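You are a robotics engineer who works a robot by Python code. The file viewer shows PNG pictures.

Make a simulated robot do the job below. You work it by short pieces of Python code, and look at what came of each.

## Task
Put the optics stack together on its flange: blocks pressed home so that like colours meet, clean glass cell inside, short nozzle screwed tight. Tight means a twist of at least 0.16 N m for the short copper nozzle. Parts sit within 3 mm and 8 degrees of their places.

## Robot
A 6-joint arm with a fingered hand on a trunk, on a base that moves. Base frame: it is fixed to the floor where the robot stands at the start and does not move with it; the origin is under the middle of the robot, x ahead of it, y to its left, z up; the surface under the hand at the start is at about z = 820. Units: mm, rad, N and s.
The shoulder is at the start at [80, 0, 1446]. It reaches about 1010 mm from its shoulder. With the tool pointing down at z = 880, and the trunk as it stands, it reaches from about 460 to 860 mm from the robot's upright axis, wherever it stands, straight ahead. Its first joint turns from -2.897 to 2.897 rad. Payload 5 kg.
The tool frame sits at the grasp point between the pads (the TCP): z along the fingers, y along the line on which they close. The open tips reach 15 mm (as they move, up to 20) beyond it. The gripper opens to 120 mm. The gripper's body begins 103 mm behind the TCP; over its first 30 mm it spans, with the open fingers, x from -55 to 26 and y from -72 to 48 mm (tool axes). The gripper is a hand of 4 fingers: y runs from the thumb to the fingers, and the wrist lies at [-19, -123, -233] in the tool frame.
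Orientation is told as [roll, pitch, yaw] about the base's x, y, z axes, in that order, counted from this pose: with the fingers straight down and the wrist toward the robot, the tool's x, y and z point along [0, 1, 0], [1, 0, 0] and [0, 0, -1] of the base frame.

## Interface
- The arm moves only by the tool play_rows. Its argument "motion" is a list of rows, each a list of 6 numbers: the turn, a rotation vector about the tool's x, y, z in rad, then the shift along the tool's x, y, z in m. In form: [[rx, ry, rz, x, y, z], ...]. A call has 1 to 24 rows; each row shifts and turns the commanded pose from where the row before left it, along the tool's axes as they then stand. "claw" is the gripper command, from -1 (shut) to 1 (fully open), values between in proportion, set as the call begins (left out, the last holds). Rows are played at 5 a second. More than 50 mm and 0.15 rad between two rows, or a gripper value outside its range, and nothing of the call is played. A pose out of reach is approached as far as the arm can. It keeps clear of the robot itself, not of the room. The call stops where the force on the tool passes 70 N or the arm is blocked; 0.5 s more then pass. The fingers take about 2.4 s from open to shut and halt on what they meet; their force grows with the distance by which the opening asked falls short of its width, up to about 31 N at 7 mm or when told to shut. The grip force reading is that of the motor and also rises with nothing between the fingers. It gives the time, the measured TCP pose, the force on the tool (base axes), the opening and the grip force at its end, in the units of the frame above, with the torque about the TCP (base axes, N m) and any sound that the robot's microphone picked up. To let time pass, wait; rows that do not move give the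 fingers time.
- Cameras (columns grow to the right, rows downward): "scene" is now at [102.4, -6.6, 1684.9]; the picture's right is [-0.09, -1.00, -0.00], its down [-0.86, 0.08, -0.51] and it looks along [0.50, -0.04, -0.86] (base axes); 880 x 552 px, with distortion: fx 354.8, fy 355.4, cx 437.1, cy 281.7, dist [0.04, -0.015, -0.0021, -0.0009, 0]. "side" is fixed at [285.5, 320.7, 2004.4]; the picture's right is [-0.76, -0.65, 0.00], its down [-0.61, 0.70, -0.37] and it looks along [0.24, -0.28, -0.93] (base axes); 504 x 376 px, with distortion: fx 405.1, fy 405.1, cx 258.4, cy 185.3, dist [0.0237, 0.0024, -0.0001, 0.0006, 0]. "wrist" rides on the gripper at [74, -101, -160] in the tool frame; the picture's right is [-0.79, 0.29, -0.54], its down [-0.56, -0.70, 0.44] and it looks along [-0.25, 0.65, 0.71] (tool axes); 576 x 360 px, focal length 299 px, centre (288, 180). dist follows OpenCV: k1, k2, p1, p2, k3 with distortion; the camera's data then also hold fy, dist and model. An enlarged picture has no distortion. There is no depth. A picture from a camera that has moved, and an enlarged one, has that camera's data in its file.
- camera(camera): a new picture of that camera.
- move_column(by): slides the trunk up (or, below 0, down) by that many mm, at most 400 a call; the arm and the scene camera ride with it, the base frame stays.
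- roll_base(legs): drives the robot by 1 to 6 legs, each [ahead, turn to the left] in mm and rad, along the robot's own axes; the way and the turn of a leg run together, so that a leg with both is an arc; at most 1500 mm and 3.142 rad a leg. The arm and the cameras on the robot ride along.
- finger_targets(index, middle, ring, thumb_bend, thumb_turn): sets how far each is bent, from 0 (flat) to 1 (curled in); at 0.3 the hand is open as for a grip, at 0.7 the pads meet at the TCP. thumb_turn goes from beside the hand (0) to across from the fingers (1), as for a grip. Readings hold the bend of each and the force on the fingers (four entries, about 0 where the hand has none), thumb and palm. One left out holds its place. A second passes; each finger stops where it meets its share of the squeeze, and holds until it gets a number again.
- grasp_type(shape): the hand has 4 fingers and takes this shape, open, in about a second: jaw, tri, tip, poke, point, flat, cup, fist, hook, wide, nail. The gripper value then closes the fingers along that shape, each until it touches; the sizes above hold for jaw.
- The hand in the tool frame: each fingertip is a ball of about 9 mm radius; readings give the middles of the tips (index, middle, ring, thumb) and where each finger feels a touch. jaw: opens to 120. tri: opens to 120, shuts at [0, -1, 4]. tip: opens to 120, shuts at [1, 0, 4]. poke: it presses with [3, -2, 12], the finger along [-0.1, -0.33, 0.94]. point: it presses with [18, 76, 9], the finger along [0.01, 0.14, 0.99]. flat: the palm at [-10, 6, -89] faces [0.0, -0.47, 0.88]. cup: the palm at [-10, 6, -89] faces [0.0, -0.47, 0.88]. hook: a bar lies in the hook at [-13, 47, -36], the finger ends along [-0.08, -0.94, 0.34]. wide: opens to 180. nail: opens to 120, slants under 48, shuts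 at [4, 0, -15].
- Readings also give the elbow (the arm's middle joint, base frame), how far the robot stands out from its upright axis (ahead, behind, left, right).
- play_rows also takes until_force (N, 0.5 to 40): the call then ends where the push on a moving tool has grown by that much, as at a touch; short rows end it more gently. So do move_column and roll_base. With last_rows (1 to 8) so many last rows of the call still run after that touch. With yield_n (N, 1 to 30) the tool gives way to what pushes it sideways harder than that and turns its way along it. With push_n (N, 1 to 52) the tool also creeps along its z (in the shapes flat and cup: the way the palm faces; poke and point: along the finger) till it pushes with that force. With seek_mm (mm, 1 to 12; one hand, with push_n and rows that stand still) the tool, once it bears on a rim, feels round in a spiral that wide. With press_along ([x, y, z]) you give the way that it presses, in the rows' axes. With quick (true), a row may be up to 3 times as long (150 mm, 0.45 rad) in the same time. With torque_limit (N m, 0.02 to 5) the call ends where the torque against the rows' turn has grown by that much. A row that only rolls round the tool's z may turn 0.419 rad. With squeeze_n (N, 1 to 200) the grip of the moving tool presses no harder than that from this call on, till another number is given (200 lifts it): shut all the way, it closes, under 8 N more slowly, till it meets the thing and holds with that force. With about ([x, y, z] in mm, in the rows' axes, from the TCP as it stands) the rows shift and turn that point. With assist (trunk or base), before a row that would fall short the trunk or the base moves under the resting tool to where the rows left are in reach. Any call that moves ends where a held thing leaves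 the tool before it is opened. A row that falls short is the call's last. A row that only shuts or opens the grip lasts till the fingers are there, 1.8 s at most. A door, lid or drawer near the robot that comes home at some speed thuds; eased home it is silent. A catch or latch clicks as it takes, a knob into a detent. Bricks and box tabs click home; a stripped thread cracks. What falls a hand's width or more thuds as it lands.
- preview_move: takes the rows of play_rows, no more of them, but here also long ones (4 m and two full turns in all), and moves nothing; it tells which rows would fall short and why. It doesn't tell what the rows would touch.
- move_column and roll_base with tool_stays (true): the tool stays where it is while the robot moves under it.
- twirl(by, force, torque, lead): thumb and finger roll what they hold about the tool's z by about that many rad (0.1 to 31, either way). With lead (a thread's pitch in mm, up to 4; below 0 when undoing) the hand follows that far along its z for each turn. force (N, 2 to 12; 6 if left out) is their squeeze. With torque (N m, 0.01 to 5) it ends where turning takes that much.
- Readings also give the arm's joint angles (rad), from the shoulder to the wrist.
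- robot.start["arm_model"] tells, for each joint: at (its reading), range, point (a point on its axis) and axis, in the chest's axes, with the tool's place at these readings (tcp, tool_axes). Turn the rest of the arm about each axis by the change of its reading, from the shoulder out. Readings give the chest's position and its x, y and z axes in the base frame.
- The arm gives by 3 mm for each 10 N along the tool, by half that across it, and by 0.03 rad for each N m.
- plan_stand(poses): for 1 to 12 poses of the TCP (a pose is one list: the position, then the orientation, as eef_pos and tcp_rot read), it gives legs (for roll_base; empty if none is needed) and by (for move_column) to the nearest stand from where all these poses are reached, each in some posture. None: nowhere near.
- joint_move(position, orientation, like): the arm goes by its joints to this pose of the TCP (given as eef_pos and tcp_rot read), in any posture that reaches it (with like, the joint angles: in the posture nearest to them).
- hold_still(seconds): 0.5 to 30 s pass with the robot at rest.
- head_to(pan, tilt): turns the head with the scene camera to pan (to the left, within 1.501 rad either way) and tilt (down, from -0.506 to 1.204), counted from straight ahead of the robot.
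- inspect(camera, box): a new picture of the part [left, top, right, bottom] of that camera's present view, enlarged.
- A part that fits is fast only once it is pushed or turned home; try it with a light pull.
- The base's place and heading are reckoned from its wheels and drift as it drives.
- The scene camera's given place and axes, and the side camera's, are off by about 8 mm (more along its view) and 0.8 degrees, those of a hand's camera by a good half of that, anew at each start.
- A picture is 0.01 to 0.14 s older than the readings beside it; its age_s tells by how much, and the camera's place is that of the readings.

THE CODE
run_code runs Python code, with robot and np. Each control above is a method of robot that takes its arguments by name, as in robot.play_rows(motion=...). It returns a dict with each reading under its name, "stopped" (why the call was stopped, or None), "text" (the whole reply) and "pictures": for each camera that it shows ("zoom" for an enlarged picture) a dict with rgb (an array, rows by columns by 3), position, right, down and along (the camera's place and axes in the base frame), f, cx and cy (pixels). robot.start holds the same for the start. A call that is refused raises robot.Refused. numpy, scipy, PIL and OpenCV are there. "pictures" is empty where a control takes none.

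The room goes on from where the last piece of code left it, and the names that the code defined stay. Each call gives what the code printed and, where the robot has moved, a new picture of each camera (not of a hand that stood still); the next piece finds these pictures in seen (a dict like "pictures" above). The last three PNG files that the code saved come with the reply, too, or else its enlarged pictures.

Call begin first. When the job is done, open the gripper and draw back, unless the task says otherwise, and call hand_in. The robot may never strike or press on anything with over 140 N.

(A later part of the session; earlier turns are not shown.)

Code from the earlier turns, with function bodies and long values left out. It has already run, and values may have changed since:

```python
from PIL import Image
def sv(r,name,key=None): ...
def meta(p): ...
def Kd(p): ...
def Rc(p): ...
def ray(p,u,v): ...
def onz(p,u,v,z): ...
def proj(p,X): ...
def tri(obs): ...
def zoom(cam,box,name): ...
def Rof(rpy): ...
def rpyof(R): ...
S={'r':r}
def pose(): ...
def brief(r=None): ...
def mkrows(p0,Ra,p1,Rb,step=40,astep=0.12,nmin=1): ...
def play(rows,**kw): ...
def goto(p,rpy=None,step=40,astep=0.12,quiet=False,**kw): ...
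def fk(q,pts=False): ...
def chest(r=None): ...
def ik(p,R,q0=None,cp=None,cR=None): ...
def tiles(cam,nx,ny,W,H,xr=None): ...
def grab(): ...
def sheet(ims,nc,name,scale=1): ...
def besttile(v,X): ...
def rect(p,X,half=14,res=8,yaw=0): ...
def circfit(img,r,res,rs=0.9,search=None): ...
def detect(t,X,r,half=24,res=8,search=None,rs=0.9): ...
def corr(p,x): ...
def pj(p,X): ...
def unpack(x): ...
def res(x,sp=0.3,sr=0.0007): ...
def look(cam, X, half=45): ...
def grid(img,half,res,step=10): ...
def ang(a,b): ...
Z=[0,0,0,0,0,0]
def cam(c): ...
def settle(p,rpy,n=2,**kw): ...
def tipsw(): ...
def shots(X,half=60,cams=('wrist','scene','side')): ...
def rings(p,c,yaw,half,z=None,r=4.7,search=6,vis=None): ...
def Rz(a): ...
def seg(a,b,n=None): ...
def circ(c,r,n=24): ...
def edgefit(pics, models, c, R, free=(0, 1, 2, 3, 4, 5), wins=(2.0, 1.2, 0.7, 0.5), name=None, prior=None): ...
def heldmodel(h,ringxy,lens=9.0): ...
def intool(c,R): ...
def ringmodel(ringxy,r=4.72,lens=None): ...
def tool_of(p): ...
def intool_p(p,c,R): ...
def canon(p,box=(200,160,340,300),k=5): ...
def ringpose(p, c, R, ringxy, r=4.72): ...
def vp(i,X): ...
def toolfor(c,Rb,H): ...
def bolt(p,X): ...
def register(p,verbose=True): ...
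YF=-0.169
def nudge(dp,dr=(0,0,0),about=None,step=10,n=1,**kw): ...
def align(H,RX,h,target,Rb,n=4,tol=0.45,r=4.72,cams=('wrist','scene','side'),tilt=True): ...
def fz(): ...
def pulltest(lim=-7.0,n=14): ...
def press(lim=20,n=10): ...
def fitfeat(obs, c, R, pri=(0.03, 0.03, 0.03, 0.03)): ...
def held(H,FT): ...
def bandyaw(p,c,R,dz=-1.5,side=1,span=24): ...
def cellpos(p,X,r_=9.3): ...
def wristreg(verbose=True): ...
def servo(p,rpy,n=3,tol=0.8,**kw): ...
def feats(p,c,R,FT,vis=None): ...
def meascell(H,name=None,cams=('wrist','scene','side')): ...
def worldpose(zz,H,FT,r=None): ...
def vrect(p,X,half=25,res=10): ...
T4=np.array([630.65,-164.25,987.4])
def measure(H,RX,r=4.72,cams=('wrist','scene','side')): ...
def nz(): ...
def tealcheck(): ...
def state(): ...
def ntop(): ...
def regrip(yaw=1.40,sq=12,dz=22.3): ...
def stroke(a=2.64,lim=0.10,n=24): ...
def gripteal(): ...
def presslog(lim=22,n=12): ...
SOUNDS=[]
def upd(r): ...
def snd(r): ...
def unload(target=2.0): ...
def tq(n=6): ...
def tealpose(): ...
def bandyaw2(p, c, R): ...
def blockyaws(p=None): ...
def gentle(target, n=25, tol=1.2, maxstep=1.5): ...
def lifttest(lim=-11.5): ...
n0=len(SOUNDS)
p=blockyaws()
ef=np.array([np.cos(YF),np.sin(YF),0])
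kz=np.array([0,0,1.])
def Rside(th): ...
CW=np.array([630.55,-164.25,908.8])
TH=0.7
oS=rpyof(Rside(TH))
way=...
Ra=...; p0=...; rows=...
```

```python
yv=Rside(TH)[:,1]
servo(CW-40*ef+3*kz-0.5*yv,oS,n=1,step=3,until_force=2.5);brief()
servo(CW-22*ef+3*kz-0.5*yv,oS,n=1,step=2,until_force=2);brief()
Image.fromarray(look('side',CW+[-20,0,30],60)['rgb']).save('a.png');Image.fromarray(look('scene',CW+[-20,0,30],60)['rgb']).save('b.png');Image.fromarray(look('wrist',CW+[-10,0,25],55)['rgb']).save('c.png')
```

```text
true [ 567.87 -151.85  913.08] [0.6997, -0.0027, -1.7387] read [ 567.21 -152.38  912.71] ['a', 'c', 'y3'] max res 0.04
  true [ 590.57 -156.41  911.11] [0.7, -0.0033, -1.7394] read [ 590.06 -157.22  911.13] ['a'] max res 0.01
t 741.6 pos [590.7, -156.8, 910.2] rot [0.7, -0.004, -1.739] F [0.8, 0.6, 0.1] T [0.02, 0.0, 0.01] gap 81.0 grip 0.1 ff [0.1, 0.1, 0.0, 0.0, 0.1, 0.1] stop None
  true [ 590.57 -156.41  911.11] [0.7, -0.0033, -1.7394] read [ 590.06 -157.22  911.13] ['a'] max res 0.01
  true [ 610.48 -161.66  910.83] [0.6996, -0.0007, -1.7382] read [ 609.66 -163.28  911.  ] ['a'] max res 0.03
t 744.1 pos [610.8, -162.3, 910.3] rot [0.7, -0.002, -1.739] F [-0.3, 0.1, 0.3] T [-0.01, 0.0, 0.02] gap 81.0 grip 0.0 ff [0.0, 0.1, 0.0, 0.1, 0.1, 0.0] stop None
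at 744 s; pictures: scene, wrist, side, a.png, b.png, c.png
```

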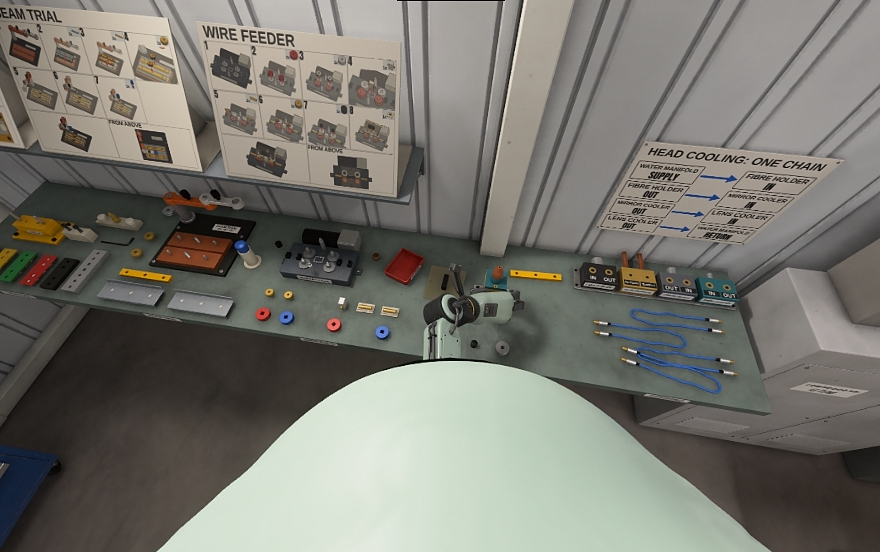

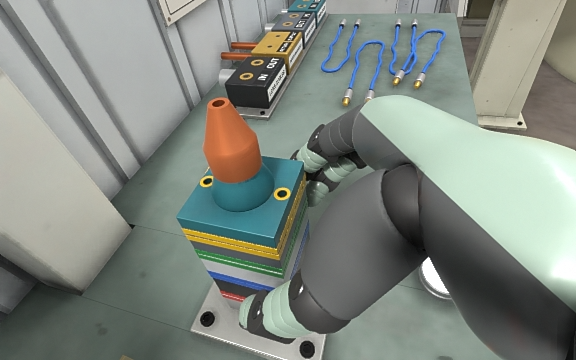

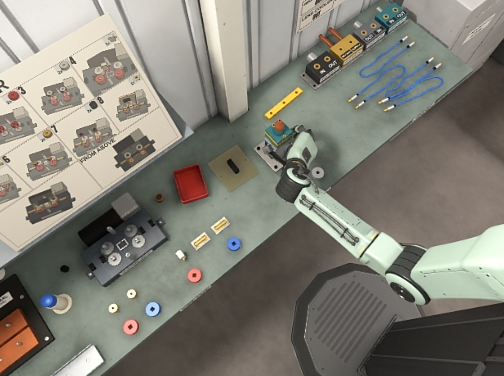

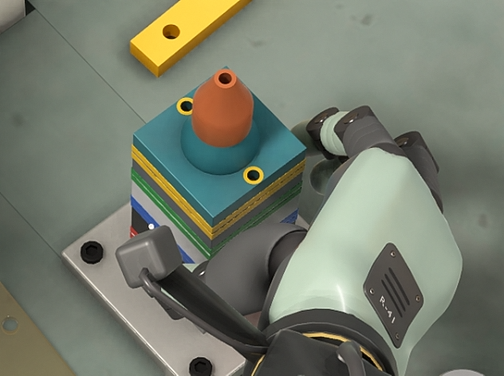

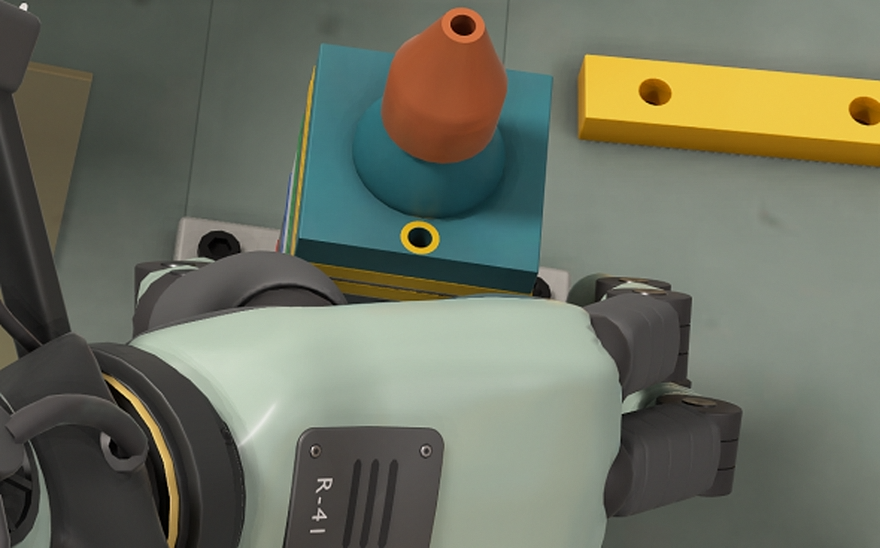

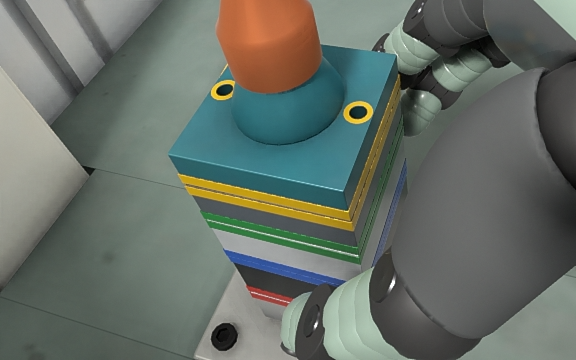

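```python
n0=len(SOUNDS)
t,Rt=servo(CW-13*ef+3*kz-1.0*yv,oS,n=2,tol=0.8,step=1.5,until_force=2);brief()
print('tips (along, across, up)',(np.array(S['r']['fingertips'])@Rt.T+t-CW)@np.array([ef,yv,kz]).T)
r=upd(robot.play_rows(motion=[Z]*3,claw=0.15));brief()
r=upd(robot.play_rows(motion=[Z]*3,claw=0.05));brief();print(r['fingertips'])
Image.fromarray(look('wrist',CW+[-10,0,15],50)['rgb']).save('a.png')
```

```text
true [ 610.48 -161.66  910.83] [0.6996, -0.0007, -1.7382] read [ 609.66 -163.28  911.  ] ['a'] max res 0.03
  true [ 617.5  -160.48  911.88] [0.6999, -0.0013, -1.7388] read [ 617.32 -160.8   911.92] ['a'] max res 0.01
t 745.6 pos [617.6, -162.2, 910.0] rot [0.699, -0.003, -1.738] F [0.6, 0.4, 0.2] T [0.01, -0.02, 0.02] gap 81.0 grip 0.1 ff [0.1, 0.0, 0.0, 0.0, 0.0, 0.1] stop None
tips (along, across, up) [[ -1.18  47.06   7.2 ]
 [-18.44  49.19  -7.85]
 [-80.79  -9.3   32.05]
 [-11.92 -52.82   0.47]]
t 746.8 pos [617.5, -162.1, 910.0] rot [0.699, -0.003, -1.738] F [0.2, 0.0, -0.8] T [-0.03, -0.03, 0.03] gap 67.8 grip 0.0 ff [0.0, 0.0, 0.0, 0.1, 0.0, 0.1] stop None
t 747.8 pos [617.6, -162.1, 910.0] rot [0.702, -0.004, -1.737] F [0.3, 0.0, -0.4] T [0.0, -0.01, -0.02] gap 62.1 grip 0.0 ff [0.0, 0.0, 0.0, 0.0, 0.0, 0.1] stop None
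[[12.4, 39.8, 4.9], [-10.3, 40.0, 4.6], [-32.8, -7.8, -65.5], [0.0, -41.8, 3.1]]
at 748 s; pictures: scene, wrist, side, a.png
```

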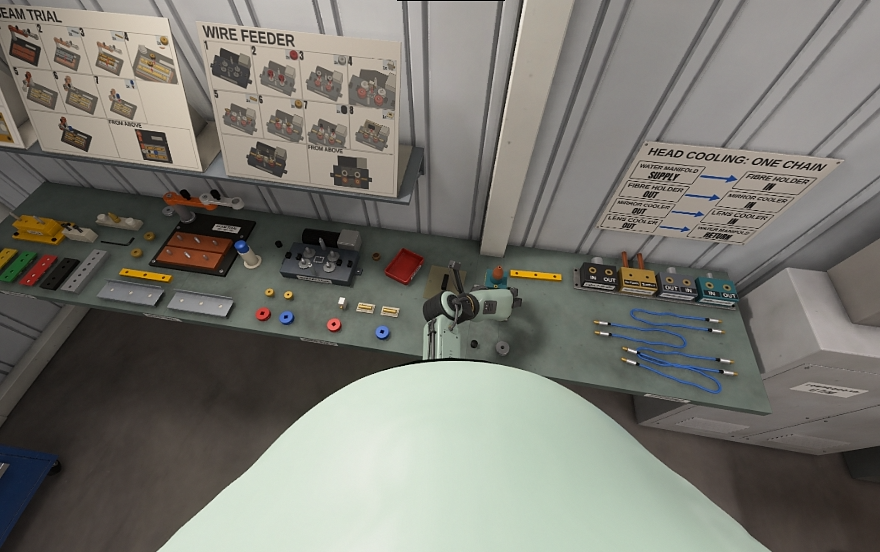

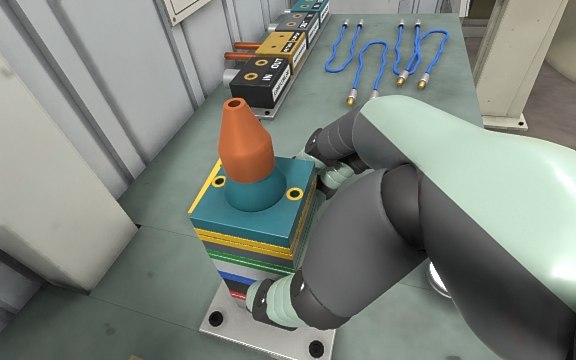

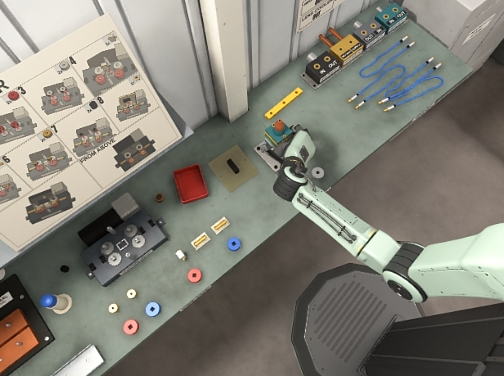

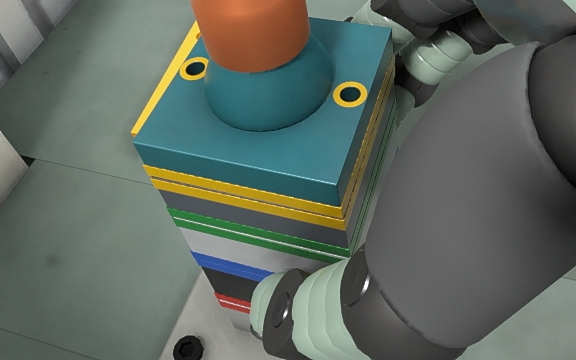

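```python
nudge(1.0*yv,n=2)
r=upd(robot.play_rows(motion=[Z]*7,claw=-1,squeeze_n=28));brief();print(r['fingertips'],r.get('touch'))
t,Rt=wristreg()
print('touch (along, across, up)',[np.round((np.array(q)@Rt.T+t-CW)@np.array([ef,yv,kz]).T,1).tolist() for q in r['touch'] if q is not None])
gentle(12)
print(SOUNDS[n0:]);print(S['r'].get('touch'))
Image.fromarray(look('wrist',CW+[-10,0,15],50)['rgb']).save('a.png')
```

```text
t 750.4 pos [616.2, -163.2, 912.2] rot [0.699, -0.003, -1.735] F [0.4, 0.4, 0.3] T [0.06, 0.0, 0.03] gap 49.2 grip 28.1 ff [13.3, 13.2, 0.0, 0.1, 26.9, 0.0] stop None
[[11.2, 35.7, 5.2], [-10.9, 35.4, 3.1], [-32.9, -6.5, -76.7], [-0.5, -35.7, 2.9]] [[10.9, 29.4, 4.4], [-11.0, 28.8, 3.6], None, [0.3, -29.0, 2.7]]
  true [ 617.75 -161.31  911.33] [0.6995, -0.0011, -1.7369] read [ 618.24 -161.05  911.44] ['a'] max res 0.01
touch (along, across, up) [[-1.9, 28.6, 6.2], [-19.1, 28.1, -7.3], [-11.2, -29.8, 0.6]]
   F [0.34 0.38 0.23]
    ** HEARD snap at 752.9
   F [ 0.44 -0.02  2.34]
   F [ 0.42 -0.72  4.86]
   F [ 1.16 -0.38  7.71]
at [-1.06 -0.33 11.8 ] [0.07, -0.05, 0.0]
[(752.9, 'snap')]
[[12.9, 28.9, 4.8], [-10.0, 28.6, 4.7], None, [1.2, -29.0, 2.0]]
at 756 s; pictures: scene, wrist, side, a.png
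```

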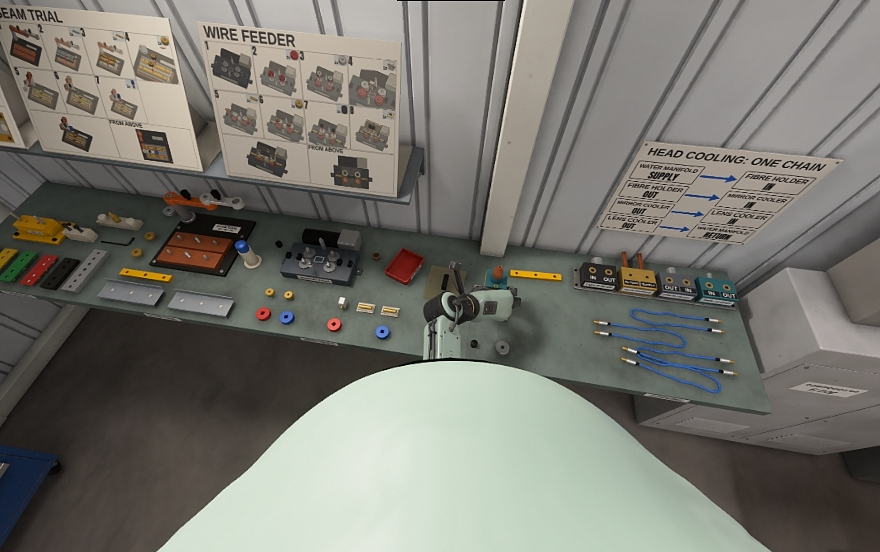

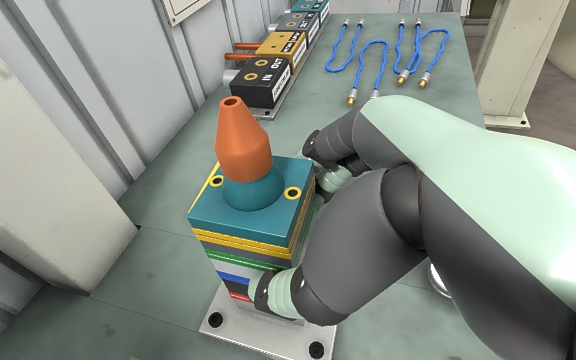

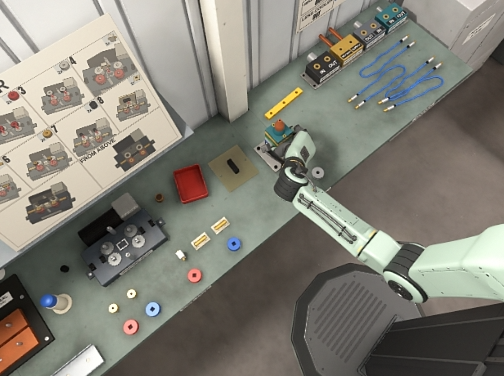

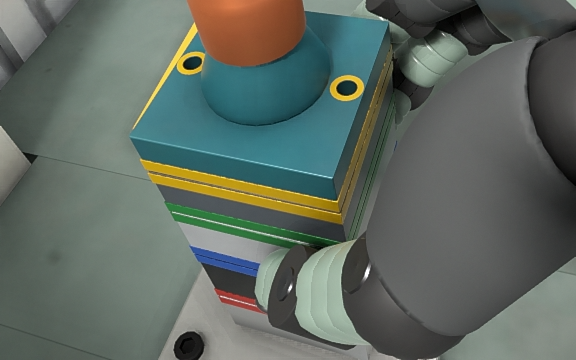

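```python
n0=len(SOUNDS)
def topz():
    q=look('side',[630.6,-164.2,1000],30);X,Rr,e,_=detect(q,np.array([630.6,-164.2,1017.3]),2.92,half=12,search=5,rs=0.6)
    q2=look('scene',[630.6,-164.2,1000],30);X2=detect(q2,np.array([630.6,-164.2,1017.3]),2.92,half=12,search=5,rs=0.6)[0]
    return X[:2],X2[:2]
print(topz())
gentle(0,maxstep=2.0);b0=topz();print(b0)
for i in range(16):
    f=fz();b=topz();print('F',f,'T',S['r']['torque'],'tip shift',b[0]-b0[0])
    if np.linalg.norm(b[0]-b0[0])>1.0: print('MOVED');break
    if f[2]<-11.2: print('HOLDS');break
    lat=np.clip(f[:2]*0.13,-0.5,0.5)*(np.abs(f[:2])>0.8)
    nudge([lat[0],lat[1],1.1 if f[2]>-8.5 else 0.7],step=0.6)
print(SOUNDS[n0:])
Image.fromarray(look('wrist',CW+[-10,0,-5],55)['rgb']).save('a.png')
```

```text
(array([ 630.53, -164.51]), array([ 630.98, -164.66]))
   F [-0.95 -0.58 11.44]
   F [-1.69  0.13  6.81]
   F [-1.82 -0.05  3.02]
   F [ 0.57 -0.15  2.  ]
at [0.61 0.12 0.96] [-0.01, 0.0, 0.04]
(array([ 630.55, -164.53]), array([ 630.85, -164.56]))
F [1.14 0.09 1.36] T [0.03, 0.01, -0.03] tip shift [-0.01 -0.  ]
F [0.56 0.54 0.31] T [0.03, 0.01, -0.03] tip shift [0.02 0.  ]
F [-0.36  0.48 -2.86] T [0.07, -0.01, -0.08] tip shift [0.06 0.02]
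F [-0.08  2.37 -6.53] T [0.1, -0.01, -0.13] tip shift [ 0.05 -0.  ]
F [-0.08  1.54 -6.95] T [0.0, 0.06, -0.02] tip shift [ 0.04 -0.02]
F [ -0.66  -0.81 -10.27] T [0.0, 0.04, -0.07] tip shift [ 0.06 -0.  ]
    ** HEARD pop at 770.0
F [ 0.86 -0.27 -9.2 ] T [0.01, 0.1, 0.0] tip shift [ 3.65 -1.7 ]
MOVED
[(770.0, 'pop')]
at 771 s; pictures: scene, wrist, side, a.png
```

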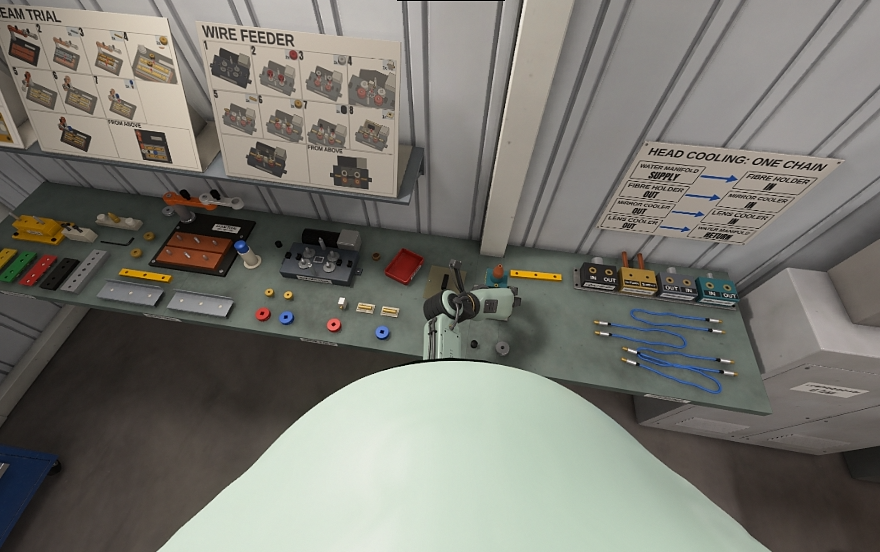

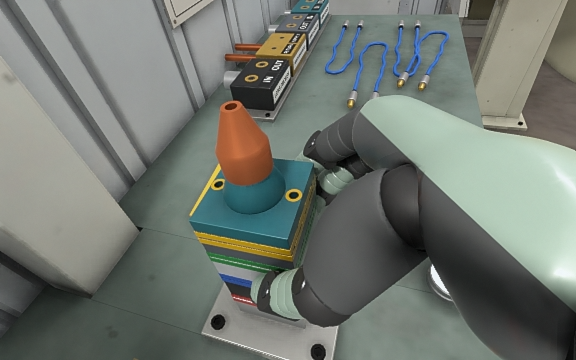

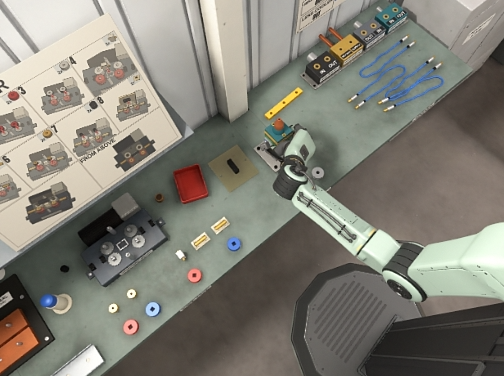

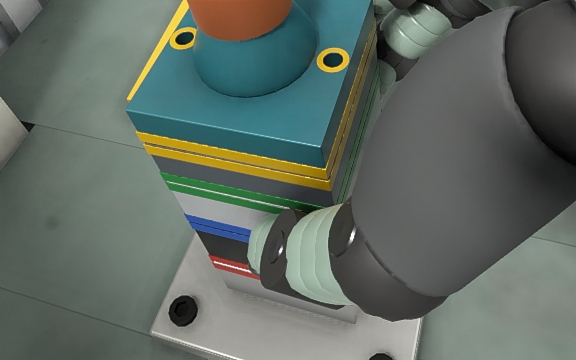

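```python
n0=len(SOUNDS)
gentle(2.5,maxstep=1.2);print(topz(),b0)
r=upd(robot.play_rows(motion=[Z]*5,claw=0.3));brief();print(topz())
nudge(-14*ef,step=2,until_force=2.5);brief()
TH=0.85;oS=rpyof(Rside(TH));CD=np.array([630.6,-164.25,877.7])
print(ik(CD-28*ef+3*kz,Rside(TH)))
servo(CD-28*ef+3*kz,oS,n=1,step=3,until_force=2.5);brief()
Image.fromarray(look('wrist',CD+[-10,0,30],65)['rgb']).save('a.png');Image.fromarray(look('side',CD+[-20,0,40],70)['rgb']).save('b.png');print(SOUNDS[n0:])
```

```text
F [ 0.86 -0.34 -8.82]
   F [ 1.24 -0.91 -8.61]
   F [-0.2   0.57 -7.49]
   F [-0.84  0.51 -5.22]
   F [ 0.19  0.7  -3.95]
   F [-1.08  0.21 -1.47]
at [-0.21  0.    1.67] [-0.07, -0.01, 0.08]
(array([ 630.27, -164.03]), array([ 630.66, -164.18])) (array([ 630.55, -164.53]), array([ 630.85, -164.56]))
t 781.3 pos [616.9, -161.3, 911.3] rot [0.705, -0.001, -1.74] F [-0.5, -0.7, 0.4] T [0.01, -0.04, 0.02] gap 78.1 grip 0.0 ff [0.0, 0.0, 0.1, 0.0, 0.0, 0.1] stop None
(array([ 630.27, -164.01]), array([ 630.49, -164.17]))
t 783.2 pos [603.0, -161.3, 910.3] rot [0.703, -0.001, -1.74] F [0.4, 0.1, 0.0] T [0.01, -0.04, 0.01] gap 78.1 grip 0.0 ff [0.0, 0.0, 0.1, 0.0, 0.0, 0.0] stop None
(array([ 0.02, -0.  ,  0.  ,  1.34, -1.05, -0.91,  2.52]), np.float64(1.3794478655208975e-11))
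  true [ 603.62 -159.25  910.74] [0.7004, -0.0013, -1.74] read [ 602.89 -160.31  910.76] ['a'] max res 0.02
  true [ 603.44 -158.18  881.  ] [0.851, 0.0084, -1.7391] read [ 603.07 -158.22  880.78] ['a'] max res 0.01
t 785.8 pos [603.5, -159.1, 880.1] rot [0.851, 0.006, -1.737] F [-0.3, 0.8, 0.1] T [-0.01, -0.04, 0.0] gap 78.1 grip 0.1 ff [0.0, 0.0, 0.0, 0.0, 0.0, 0.1] stop None
[]
at 786 s; pictures: scene, wrist, side, a.png, b.png
```

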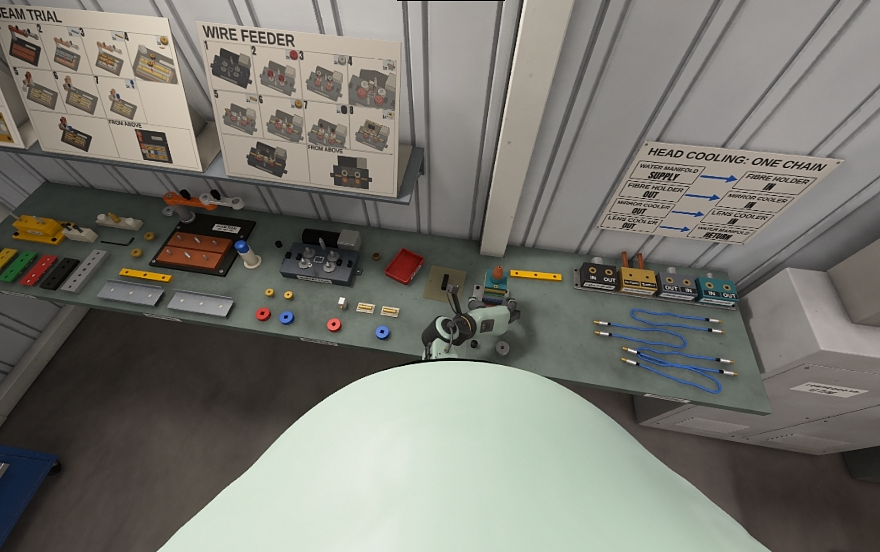

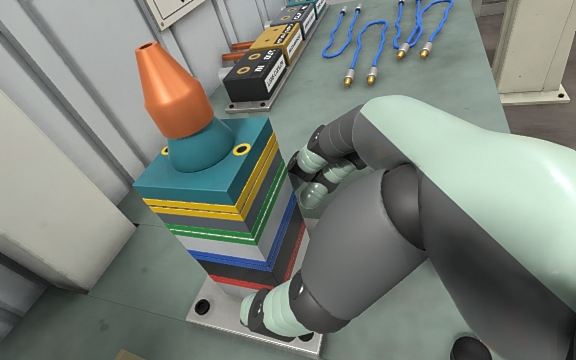

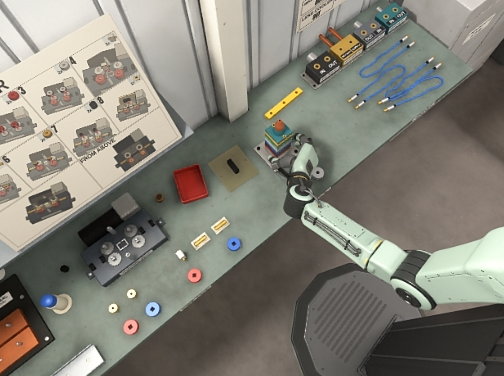

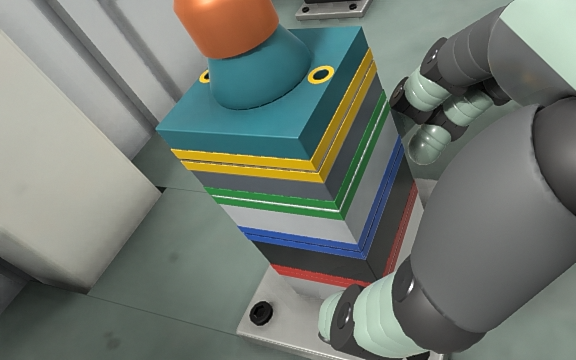

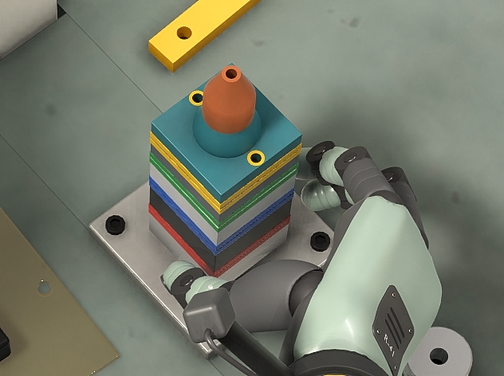

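```python
n0=len(SOUNDS)
t,Rt=servo(CD-11*ef+3*kz+0.0*yv,oS,n=3,tol=0.8,step=1.5,until_force=2);brief()
print('tips (along, across, up)',(np.array(S['r']['fingertips'])@Rt.T+t-CD)@np.array([ef,yv,kz]).T)
if not S['r']['stopped']:
    r=upd(robot.play_rows(motion=[Z]*3,claw=0.06));brief()
    r=upd(robot.play_rows(motion=[Z]*7,claw=-1,squeeze_n=28));brief()
    print('touch (along, across, up)',[np.round((np.array(q)@Rt.T+t-CD)@np.array([ef,yv,kz]).T,1).tolist() for q in r['touch'] if q is not None])
    gentle(11)
print(SOUNDS[n0:]);print(topz())
Image.fromarray(look('wrist',CD+[-10,0,30],65)['rgb']).save('a.png')
```

```text
true [ 603.44 -158.18  881.  ] [0.851, 0.0084, -1.7391] read [ 603.07 -158.22  880.78] ['a'] max res 0.01
  true [ 619.78 -162.77  879.82] [0.851, -0.001, -1.7391] read [ 618.45 -164.    879.55] ['a'] max res 0.04
  true [ 619.1  -161.23  881.98] [0.8509, -0.001, -1.7386] read [ 617.48 -161.83  881.31] ['a'] max res 0.04
  true [ 620.44 -162.77  880.2 ] [0.8506, 0.0, -1.7377] read [ 620.11 -163.82  880.42] ['a'] max res 0.02
t 789.8 pos [620.2, -165.0, 879.4] rot [0.85, -0.001, -1.738] F [1.0, -0.9, -0.1] T [-0.04, -0.02, -0.03] gap 78.1 grip 0.1 ff [0.0, 0.0, 0.1, 0.0, 0.0, 0.1] stop None
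tips (along, across, up) [[  1.07  48.12   7.27]
 [-13.71  48.85  -8.37]
 [-81.85  -7.4   21.  ]
 [ -8.35 -49.76   0.86]]
t 791.2 pos [620.2, -165.0, 879.4] rot [0.85, -0.001, -1.738] F [0.2, -0.4, -0.5] T [0.0, 0.0, 0.01] gap 62.5 grip 0.2 ff [0.1, 0.0, 0.1, 0.1, 0.0, 0.1] stop None
t 793.4 pos [620.6, -164.7, 879.3] rot [0.852, -0.001, -1.735] F [1.6, 0.4, -0.3] T [0.02, 0.02, 0.1] gap 49.0 grip 27.9 ff [13.2, 13.0, 0.0, 0.0, 26.6, 0.0] stop None
touch (along, across, up) [[0.6, 28.2, 6.6], [-15.5, 28.4, -9.3], [-8.0, -29.7, 0.5]]
   F [ 0.79  0.34 -0.14]
    ** HEARD snap at 796.0
   F [2.3  0.04 2.74]
   F [2.06 0.3  6.5 ]
at [ 0.25  0.5  11.29] [-0.02, -0.02, 0.05]
[(796.0, 'snap')]
(array([ 630.54, -164.54]), array([ 630.8 , -164.58]))
at 798 s; pictures: scene, wrist, side, a.png
```

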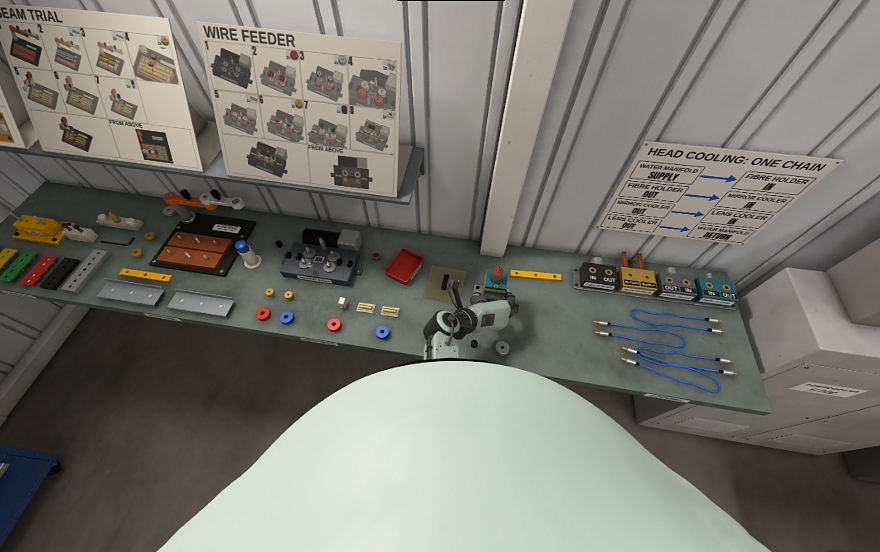

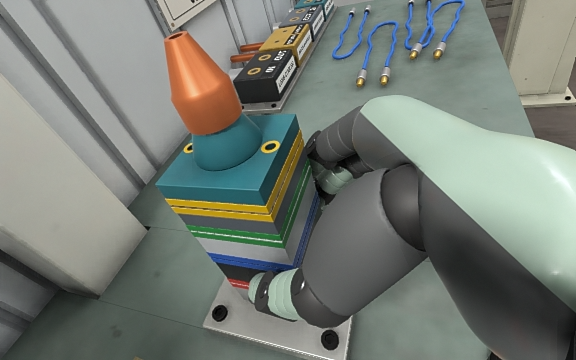

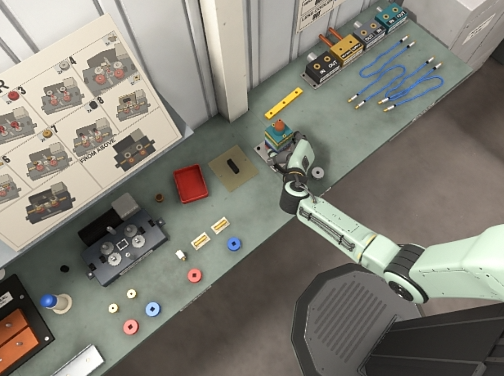

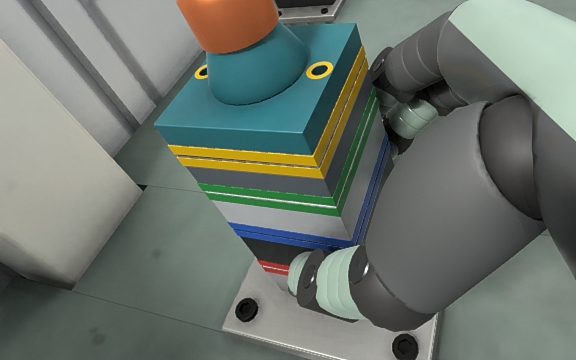

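```python
n0=len(SOUNDS)
gentle(1.5,maxstep=1.5)
r=upd(robot.play_rows(motion=[Z]*5,claw=0.35));brief()
nudge(-30*ef,step=2,until_force=2.5);brief()
nudge(-45*ef+[0,0,30],step=6,until_force=3);brief()
r=upd(robot.play_rows(motion=[Z]*4,claw=1.0,squeeze_n=200));brief()
wfin=look('wrist',[630.6,-164.2,935],75);Image.fromarray(wfin['rgb']).save('a.png')
goto(CD-130*ef+[0,0,170],rpyof(Rside(0.45)),step=15,astep=0.08)
goto([500,-200,1090],[0,0,-0.8],step=20,astep=0.1)
goto([520,-400,1140],[0,0,0.0],step=25,astep=0.1)
upd(robot.hold_still(seconds=2))
p=blockyaws();tealpose();ntop()
print(SOUNDS[n0:])
Image.fromarray(look('scene',T4+[0,0,-60],72)['rgb']).save('b.png')
sd_now=cam('side');d2=np.abs(sd_now['rgb'].astype(int)-robot.start['pictures']['side']['rgb'].astype(int)).sum(2)
Image.fromarray(np.clip(d2*2,0,255).astype(np.uint8)).resize((1008,752)).save('c.png')
```

```text
F [ 0.26  0.09 11.39]
   F [0.31 0.45 7.75]
   F [0.68 0.41 5.15]
   F [2.68 1.98 2.93]
at [0.62 0.69 1.06] [0.15, -0.06, 0.01]
t 806.1 pos [621.0, -164.8, 879.5] rot [0.854, -0.01, -1.739] F [-0.4, -1.2, -0.3] T [-0.02, -0.01, -0.01] gap 80.6 grip 0.2 ff [0.0, 0.1, 0.1, 0.1, 0.1, 0.1] stop None
t 809.6 pos [590.7, -159.0, 881.0] rot [0.854, -0.01, -1.739] F [0.1, 0.6, -0.1] T [-0.01, -0.01, 0.02] gap 80.6 grip 0.0 ff [0.0, 0.0, 0.0, 0.1, 0.0, 0.1] stop None
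t 812.2 pos [546.1, -150.9, 909.8] rot [0.854, -0.01, -1.739] F [0.2, 0.3, 0.4] T [0.02, 0.04, 0.03] gap 80.6 grip 0.2 ff [0.0, 0.1, 0.1, 0.0, 0.0, 0.0] stop None
t 814.0 pos [546.5, -151.0, 909.5] rot [0.854, -0.01, -1.739] F [-0.1, 0.0, 0.3] T [0.0, 0.02, 0.05] gap 119.0 grip 0.0 ff [0.0, 0.0, 0.0, 0.0, 0.1, 0.0] stop None
t 816.5 pos [502.8, -142.9, 1048.3] rot [0.45, 0.001, -1.74] F [-0.4, 1.1, -0.2] T [0.0, 0.02, -0.02] gap 119.0 grip 0.0 ff [0.0, 0.0, 0.1, 0.1, 0.0, 0.0] stop None
t 819.0 pos [499.5, -200.5, 1091.7] rot [0.0, -0.003, -0.799] F [0.4, 0.8, 0.4] T [0.0, 0.01, 0.02] gap 119.0 grip 0.0 ff [0.0, 0.0, 0.0, 0.0, 0.1, 0.0] stop None
t 821.4 pos [519.4, -401.4, 1137.2] rot [0.006, 0.001, -0.005] F [-0.3, 0.0, 0.3] T [0.0, 0.01, -0.01] gap 119.0 grip 0.1 ff [0.1, 0.1, 0.1, 0.0, 0.0, 0.0] stop None
  yaw vs flange, edge offset: {'flange': (-0.0016, -0.35), 'dark': (0.0085, 1.26), 'darktop': (-0.0044, -0.31), 'white': (0.001, 1.57), 'whitetop': (-0.0011, -0.44), 'grey': (0.0037, 1.58), 'greytop': (0.0037, -0.64), 'teal': (-0.0016, 1.59)}
  teal [ 630.58 -164.4   961.6 ] yaw [1.3993, 1.4016] 2
  nozzle top [ 630.78 -164.48 1017.7 ] 3 on-axis z by camera [1017.76 1017.79 1017.83]
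[]
at 823 s; pictures: scene, wrist, side, a.png, b.png, c.png
```

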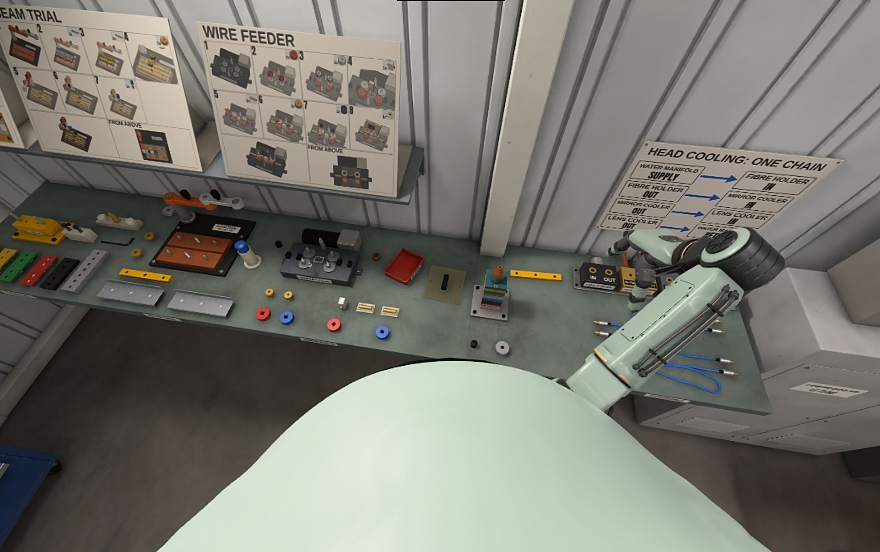

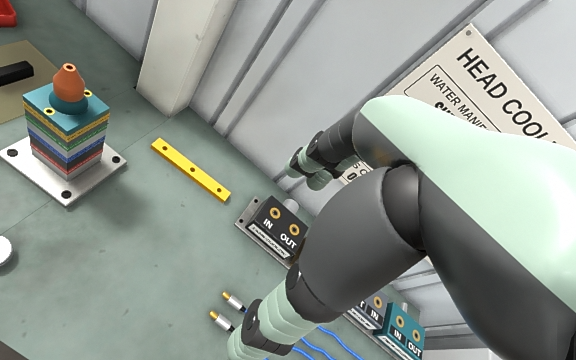

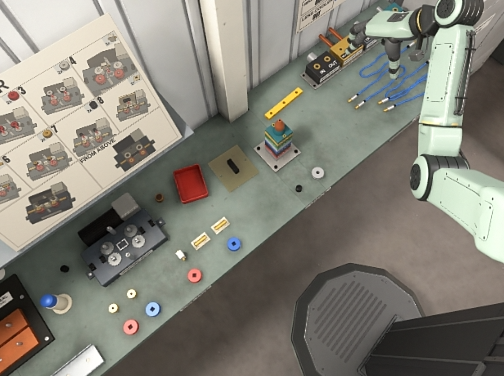

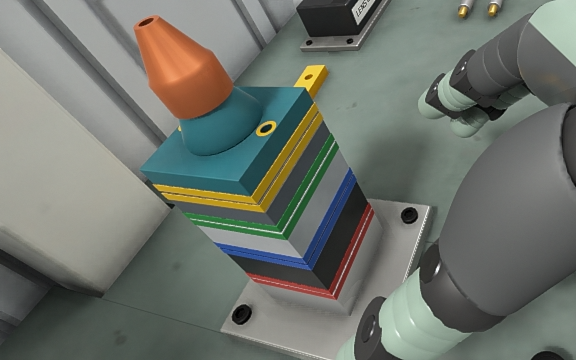

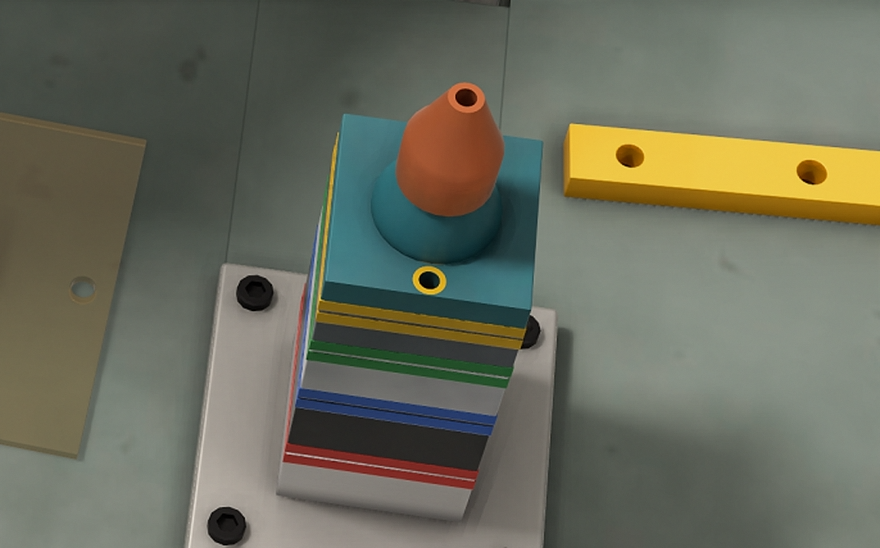

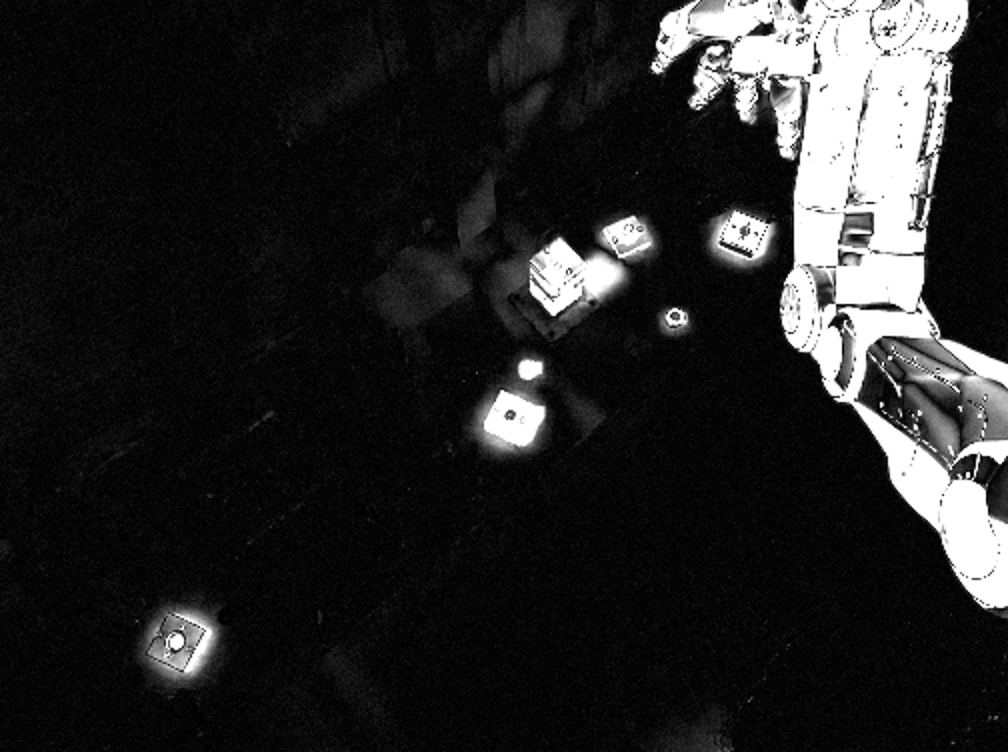

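```python
from PIL import Image
import numpy as np
r = robot.hold_still(seconds=1.0)
print(r["text"][:1200])
def _proj(p, P):
    d = np.array(P, float) - np.array(p["position"], float)
    x = d @ np.array(p["right"]); y = d @ np.array(p["down"]); z = d @ np.array(p["along"])
    return p["cx"] + p["f"]*x/z, p["cy"] + p["f"]*y/z
ims = []
for cam, half in (("scene", 55), ("side", 45)):
    c = robot.camera(camera=cam)
    p = c["pictures"][cam]
    u, v = _proj(p, [630.6, -164.3, 920])
    H, W = p["rgb"].shape[:2]
    box = [int(max(0,u-half)), int(max(0,v-half)), int(min(W,u+half)), int(min(H,v+half))]
    z = robot.inspect(camera=cam, box=box)
    Image.fromarray(np.asarray(z["pictures"]["zoom"]["rgb"]).astype(np.uint8)).save(f"final_{cam}.png")
c = robot.camera(camera="wrist")
Image.fromarray(np.asarray(c["pictures"]["wrist"]["rgb"]).astype(np.uint8)).save("final_wrist.png")
```

```text
clock: 824.4
eef_pos: [519.0, -400.3, 1137.4]
tcp_rot: [0.006, 0.003, -0.005]
contact_force: [0.7, -0.4, 0.8]
mean force: [0.38, -0.14, -0.24]
torque: [0.01, 0.01, 0.0]
finger_gap: 119.0
grip_force: 0.1
shape: tri
bend: [0.31, 0.3, 0.95, 0.3, 0.97]
finger forces: [0.0, 0.0, 0.1, 0.0, 0.0, 0.0]
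fingertips: [[11.4, 66.4, 4.4], [-12.4, 69.0, 4.3], [-33.3, -7.8, -66.1], [-0.2, -69.6, 2.7]]
joint angles: [0.925, 0.496, 0.0, 1.695, 0.51, -1.744, -0.714]
elbow: [217.1, -182.8, 1201.5]
trunk travel left (down, up): [-824.0, 16.0]
robot x, y, heading: [-2.8, 0.4, 0.001]
stands out: [611.0, 296.0, 338.0, 476.0]
chest position: [0.1, -0.6, 1544.9]
chest axes: [[1.0, 0.0, 0.0], [0.0, 1.0, 0.0001], [0.0, -0.0001, 1.0]]
head pan, tilt: [0.0, 0.998]
at 824 s; pictures: scene, wrist, side, final_scene.png, final_side.png, final_wrist.png
```

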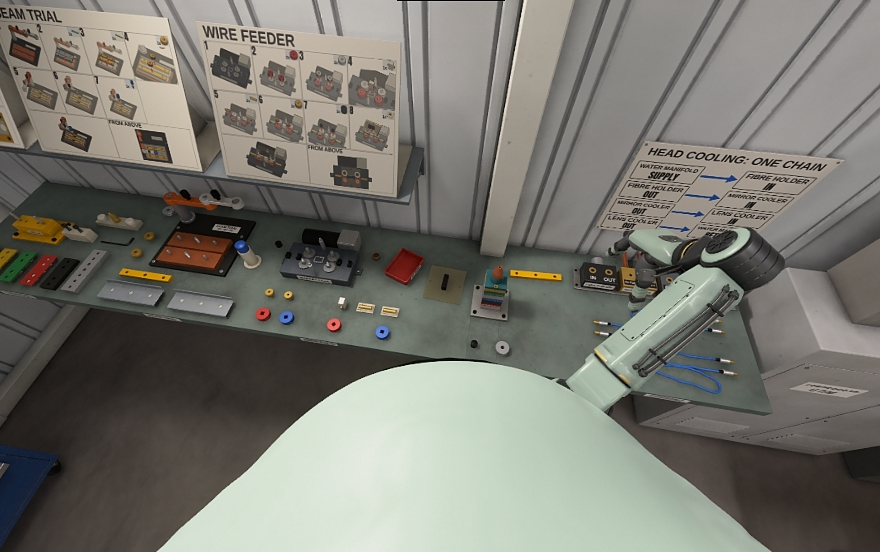

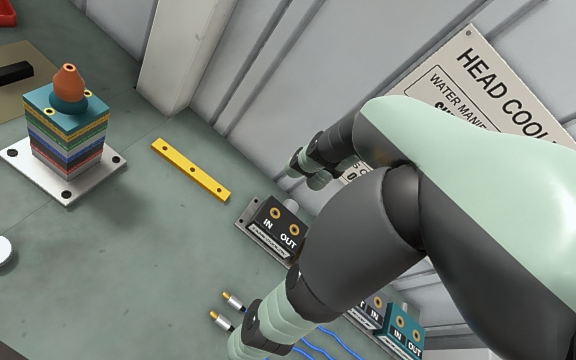

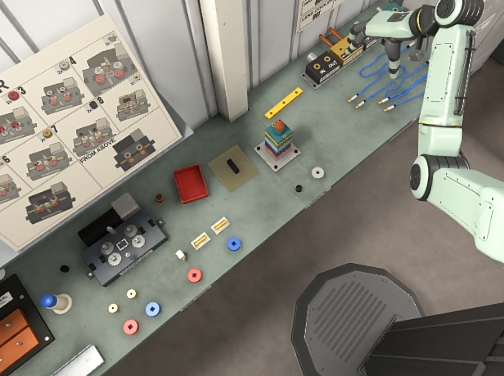

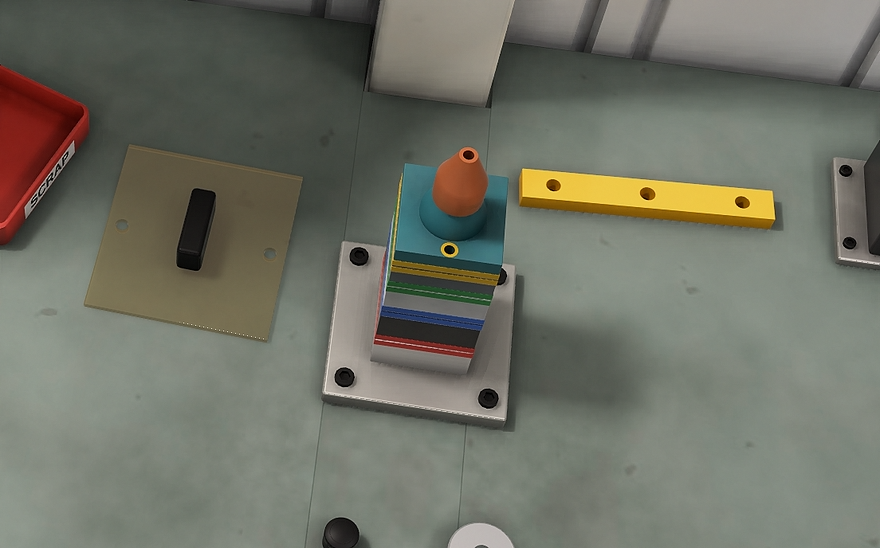

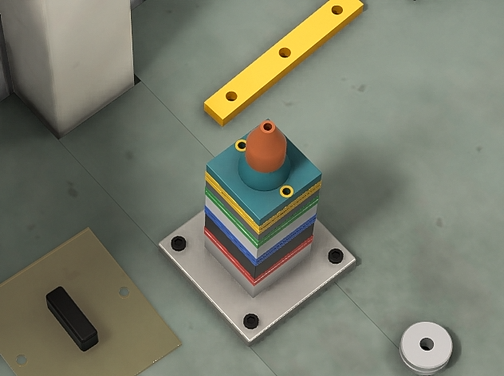

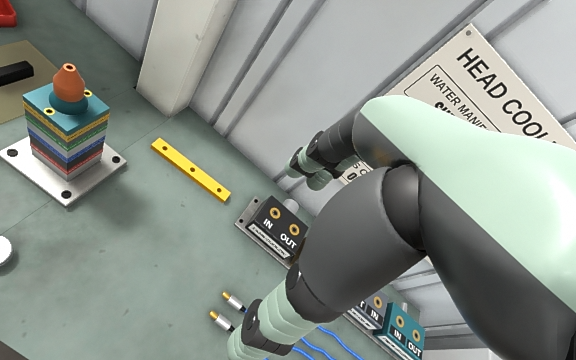

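Request:
hand_in()

```text
Handed in.
```

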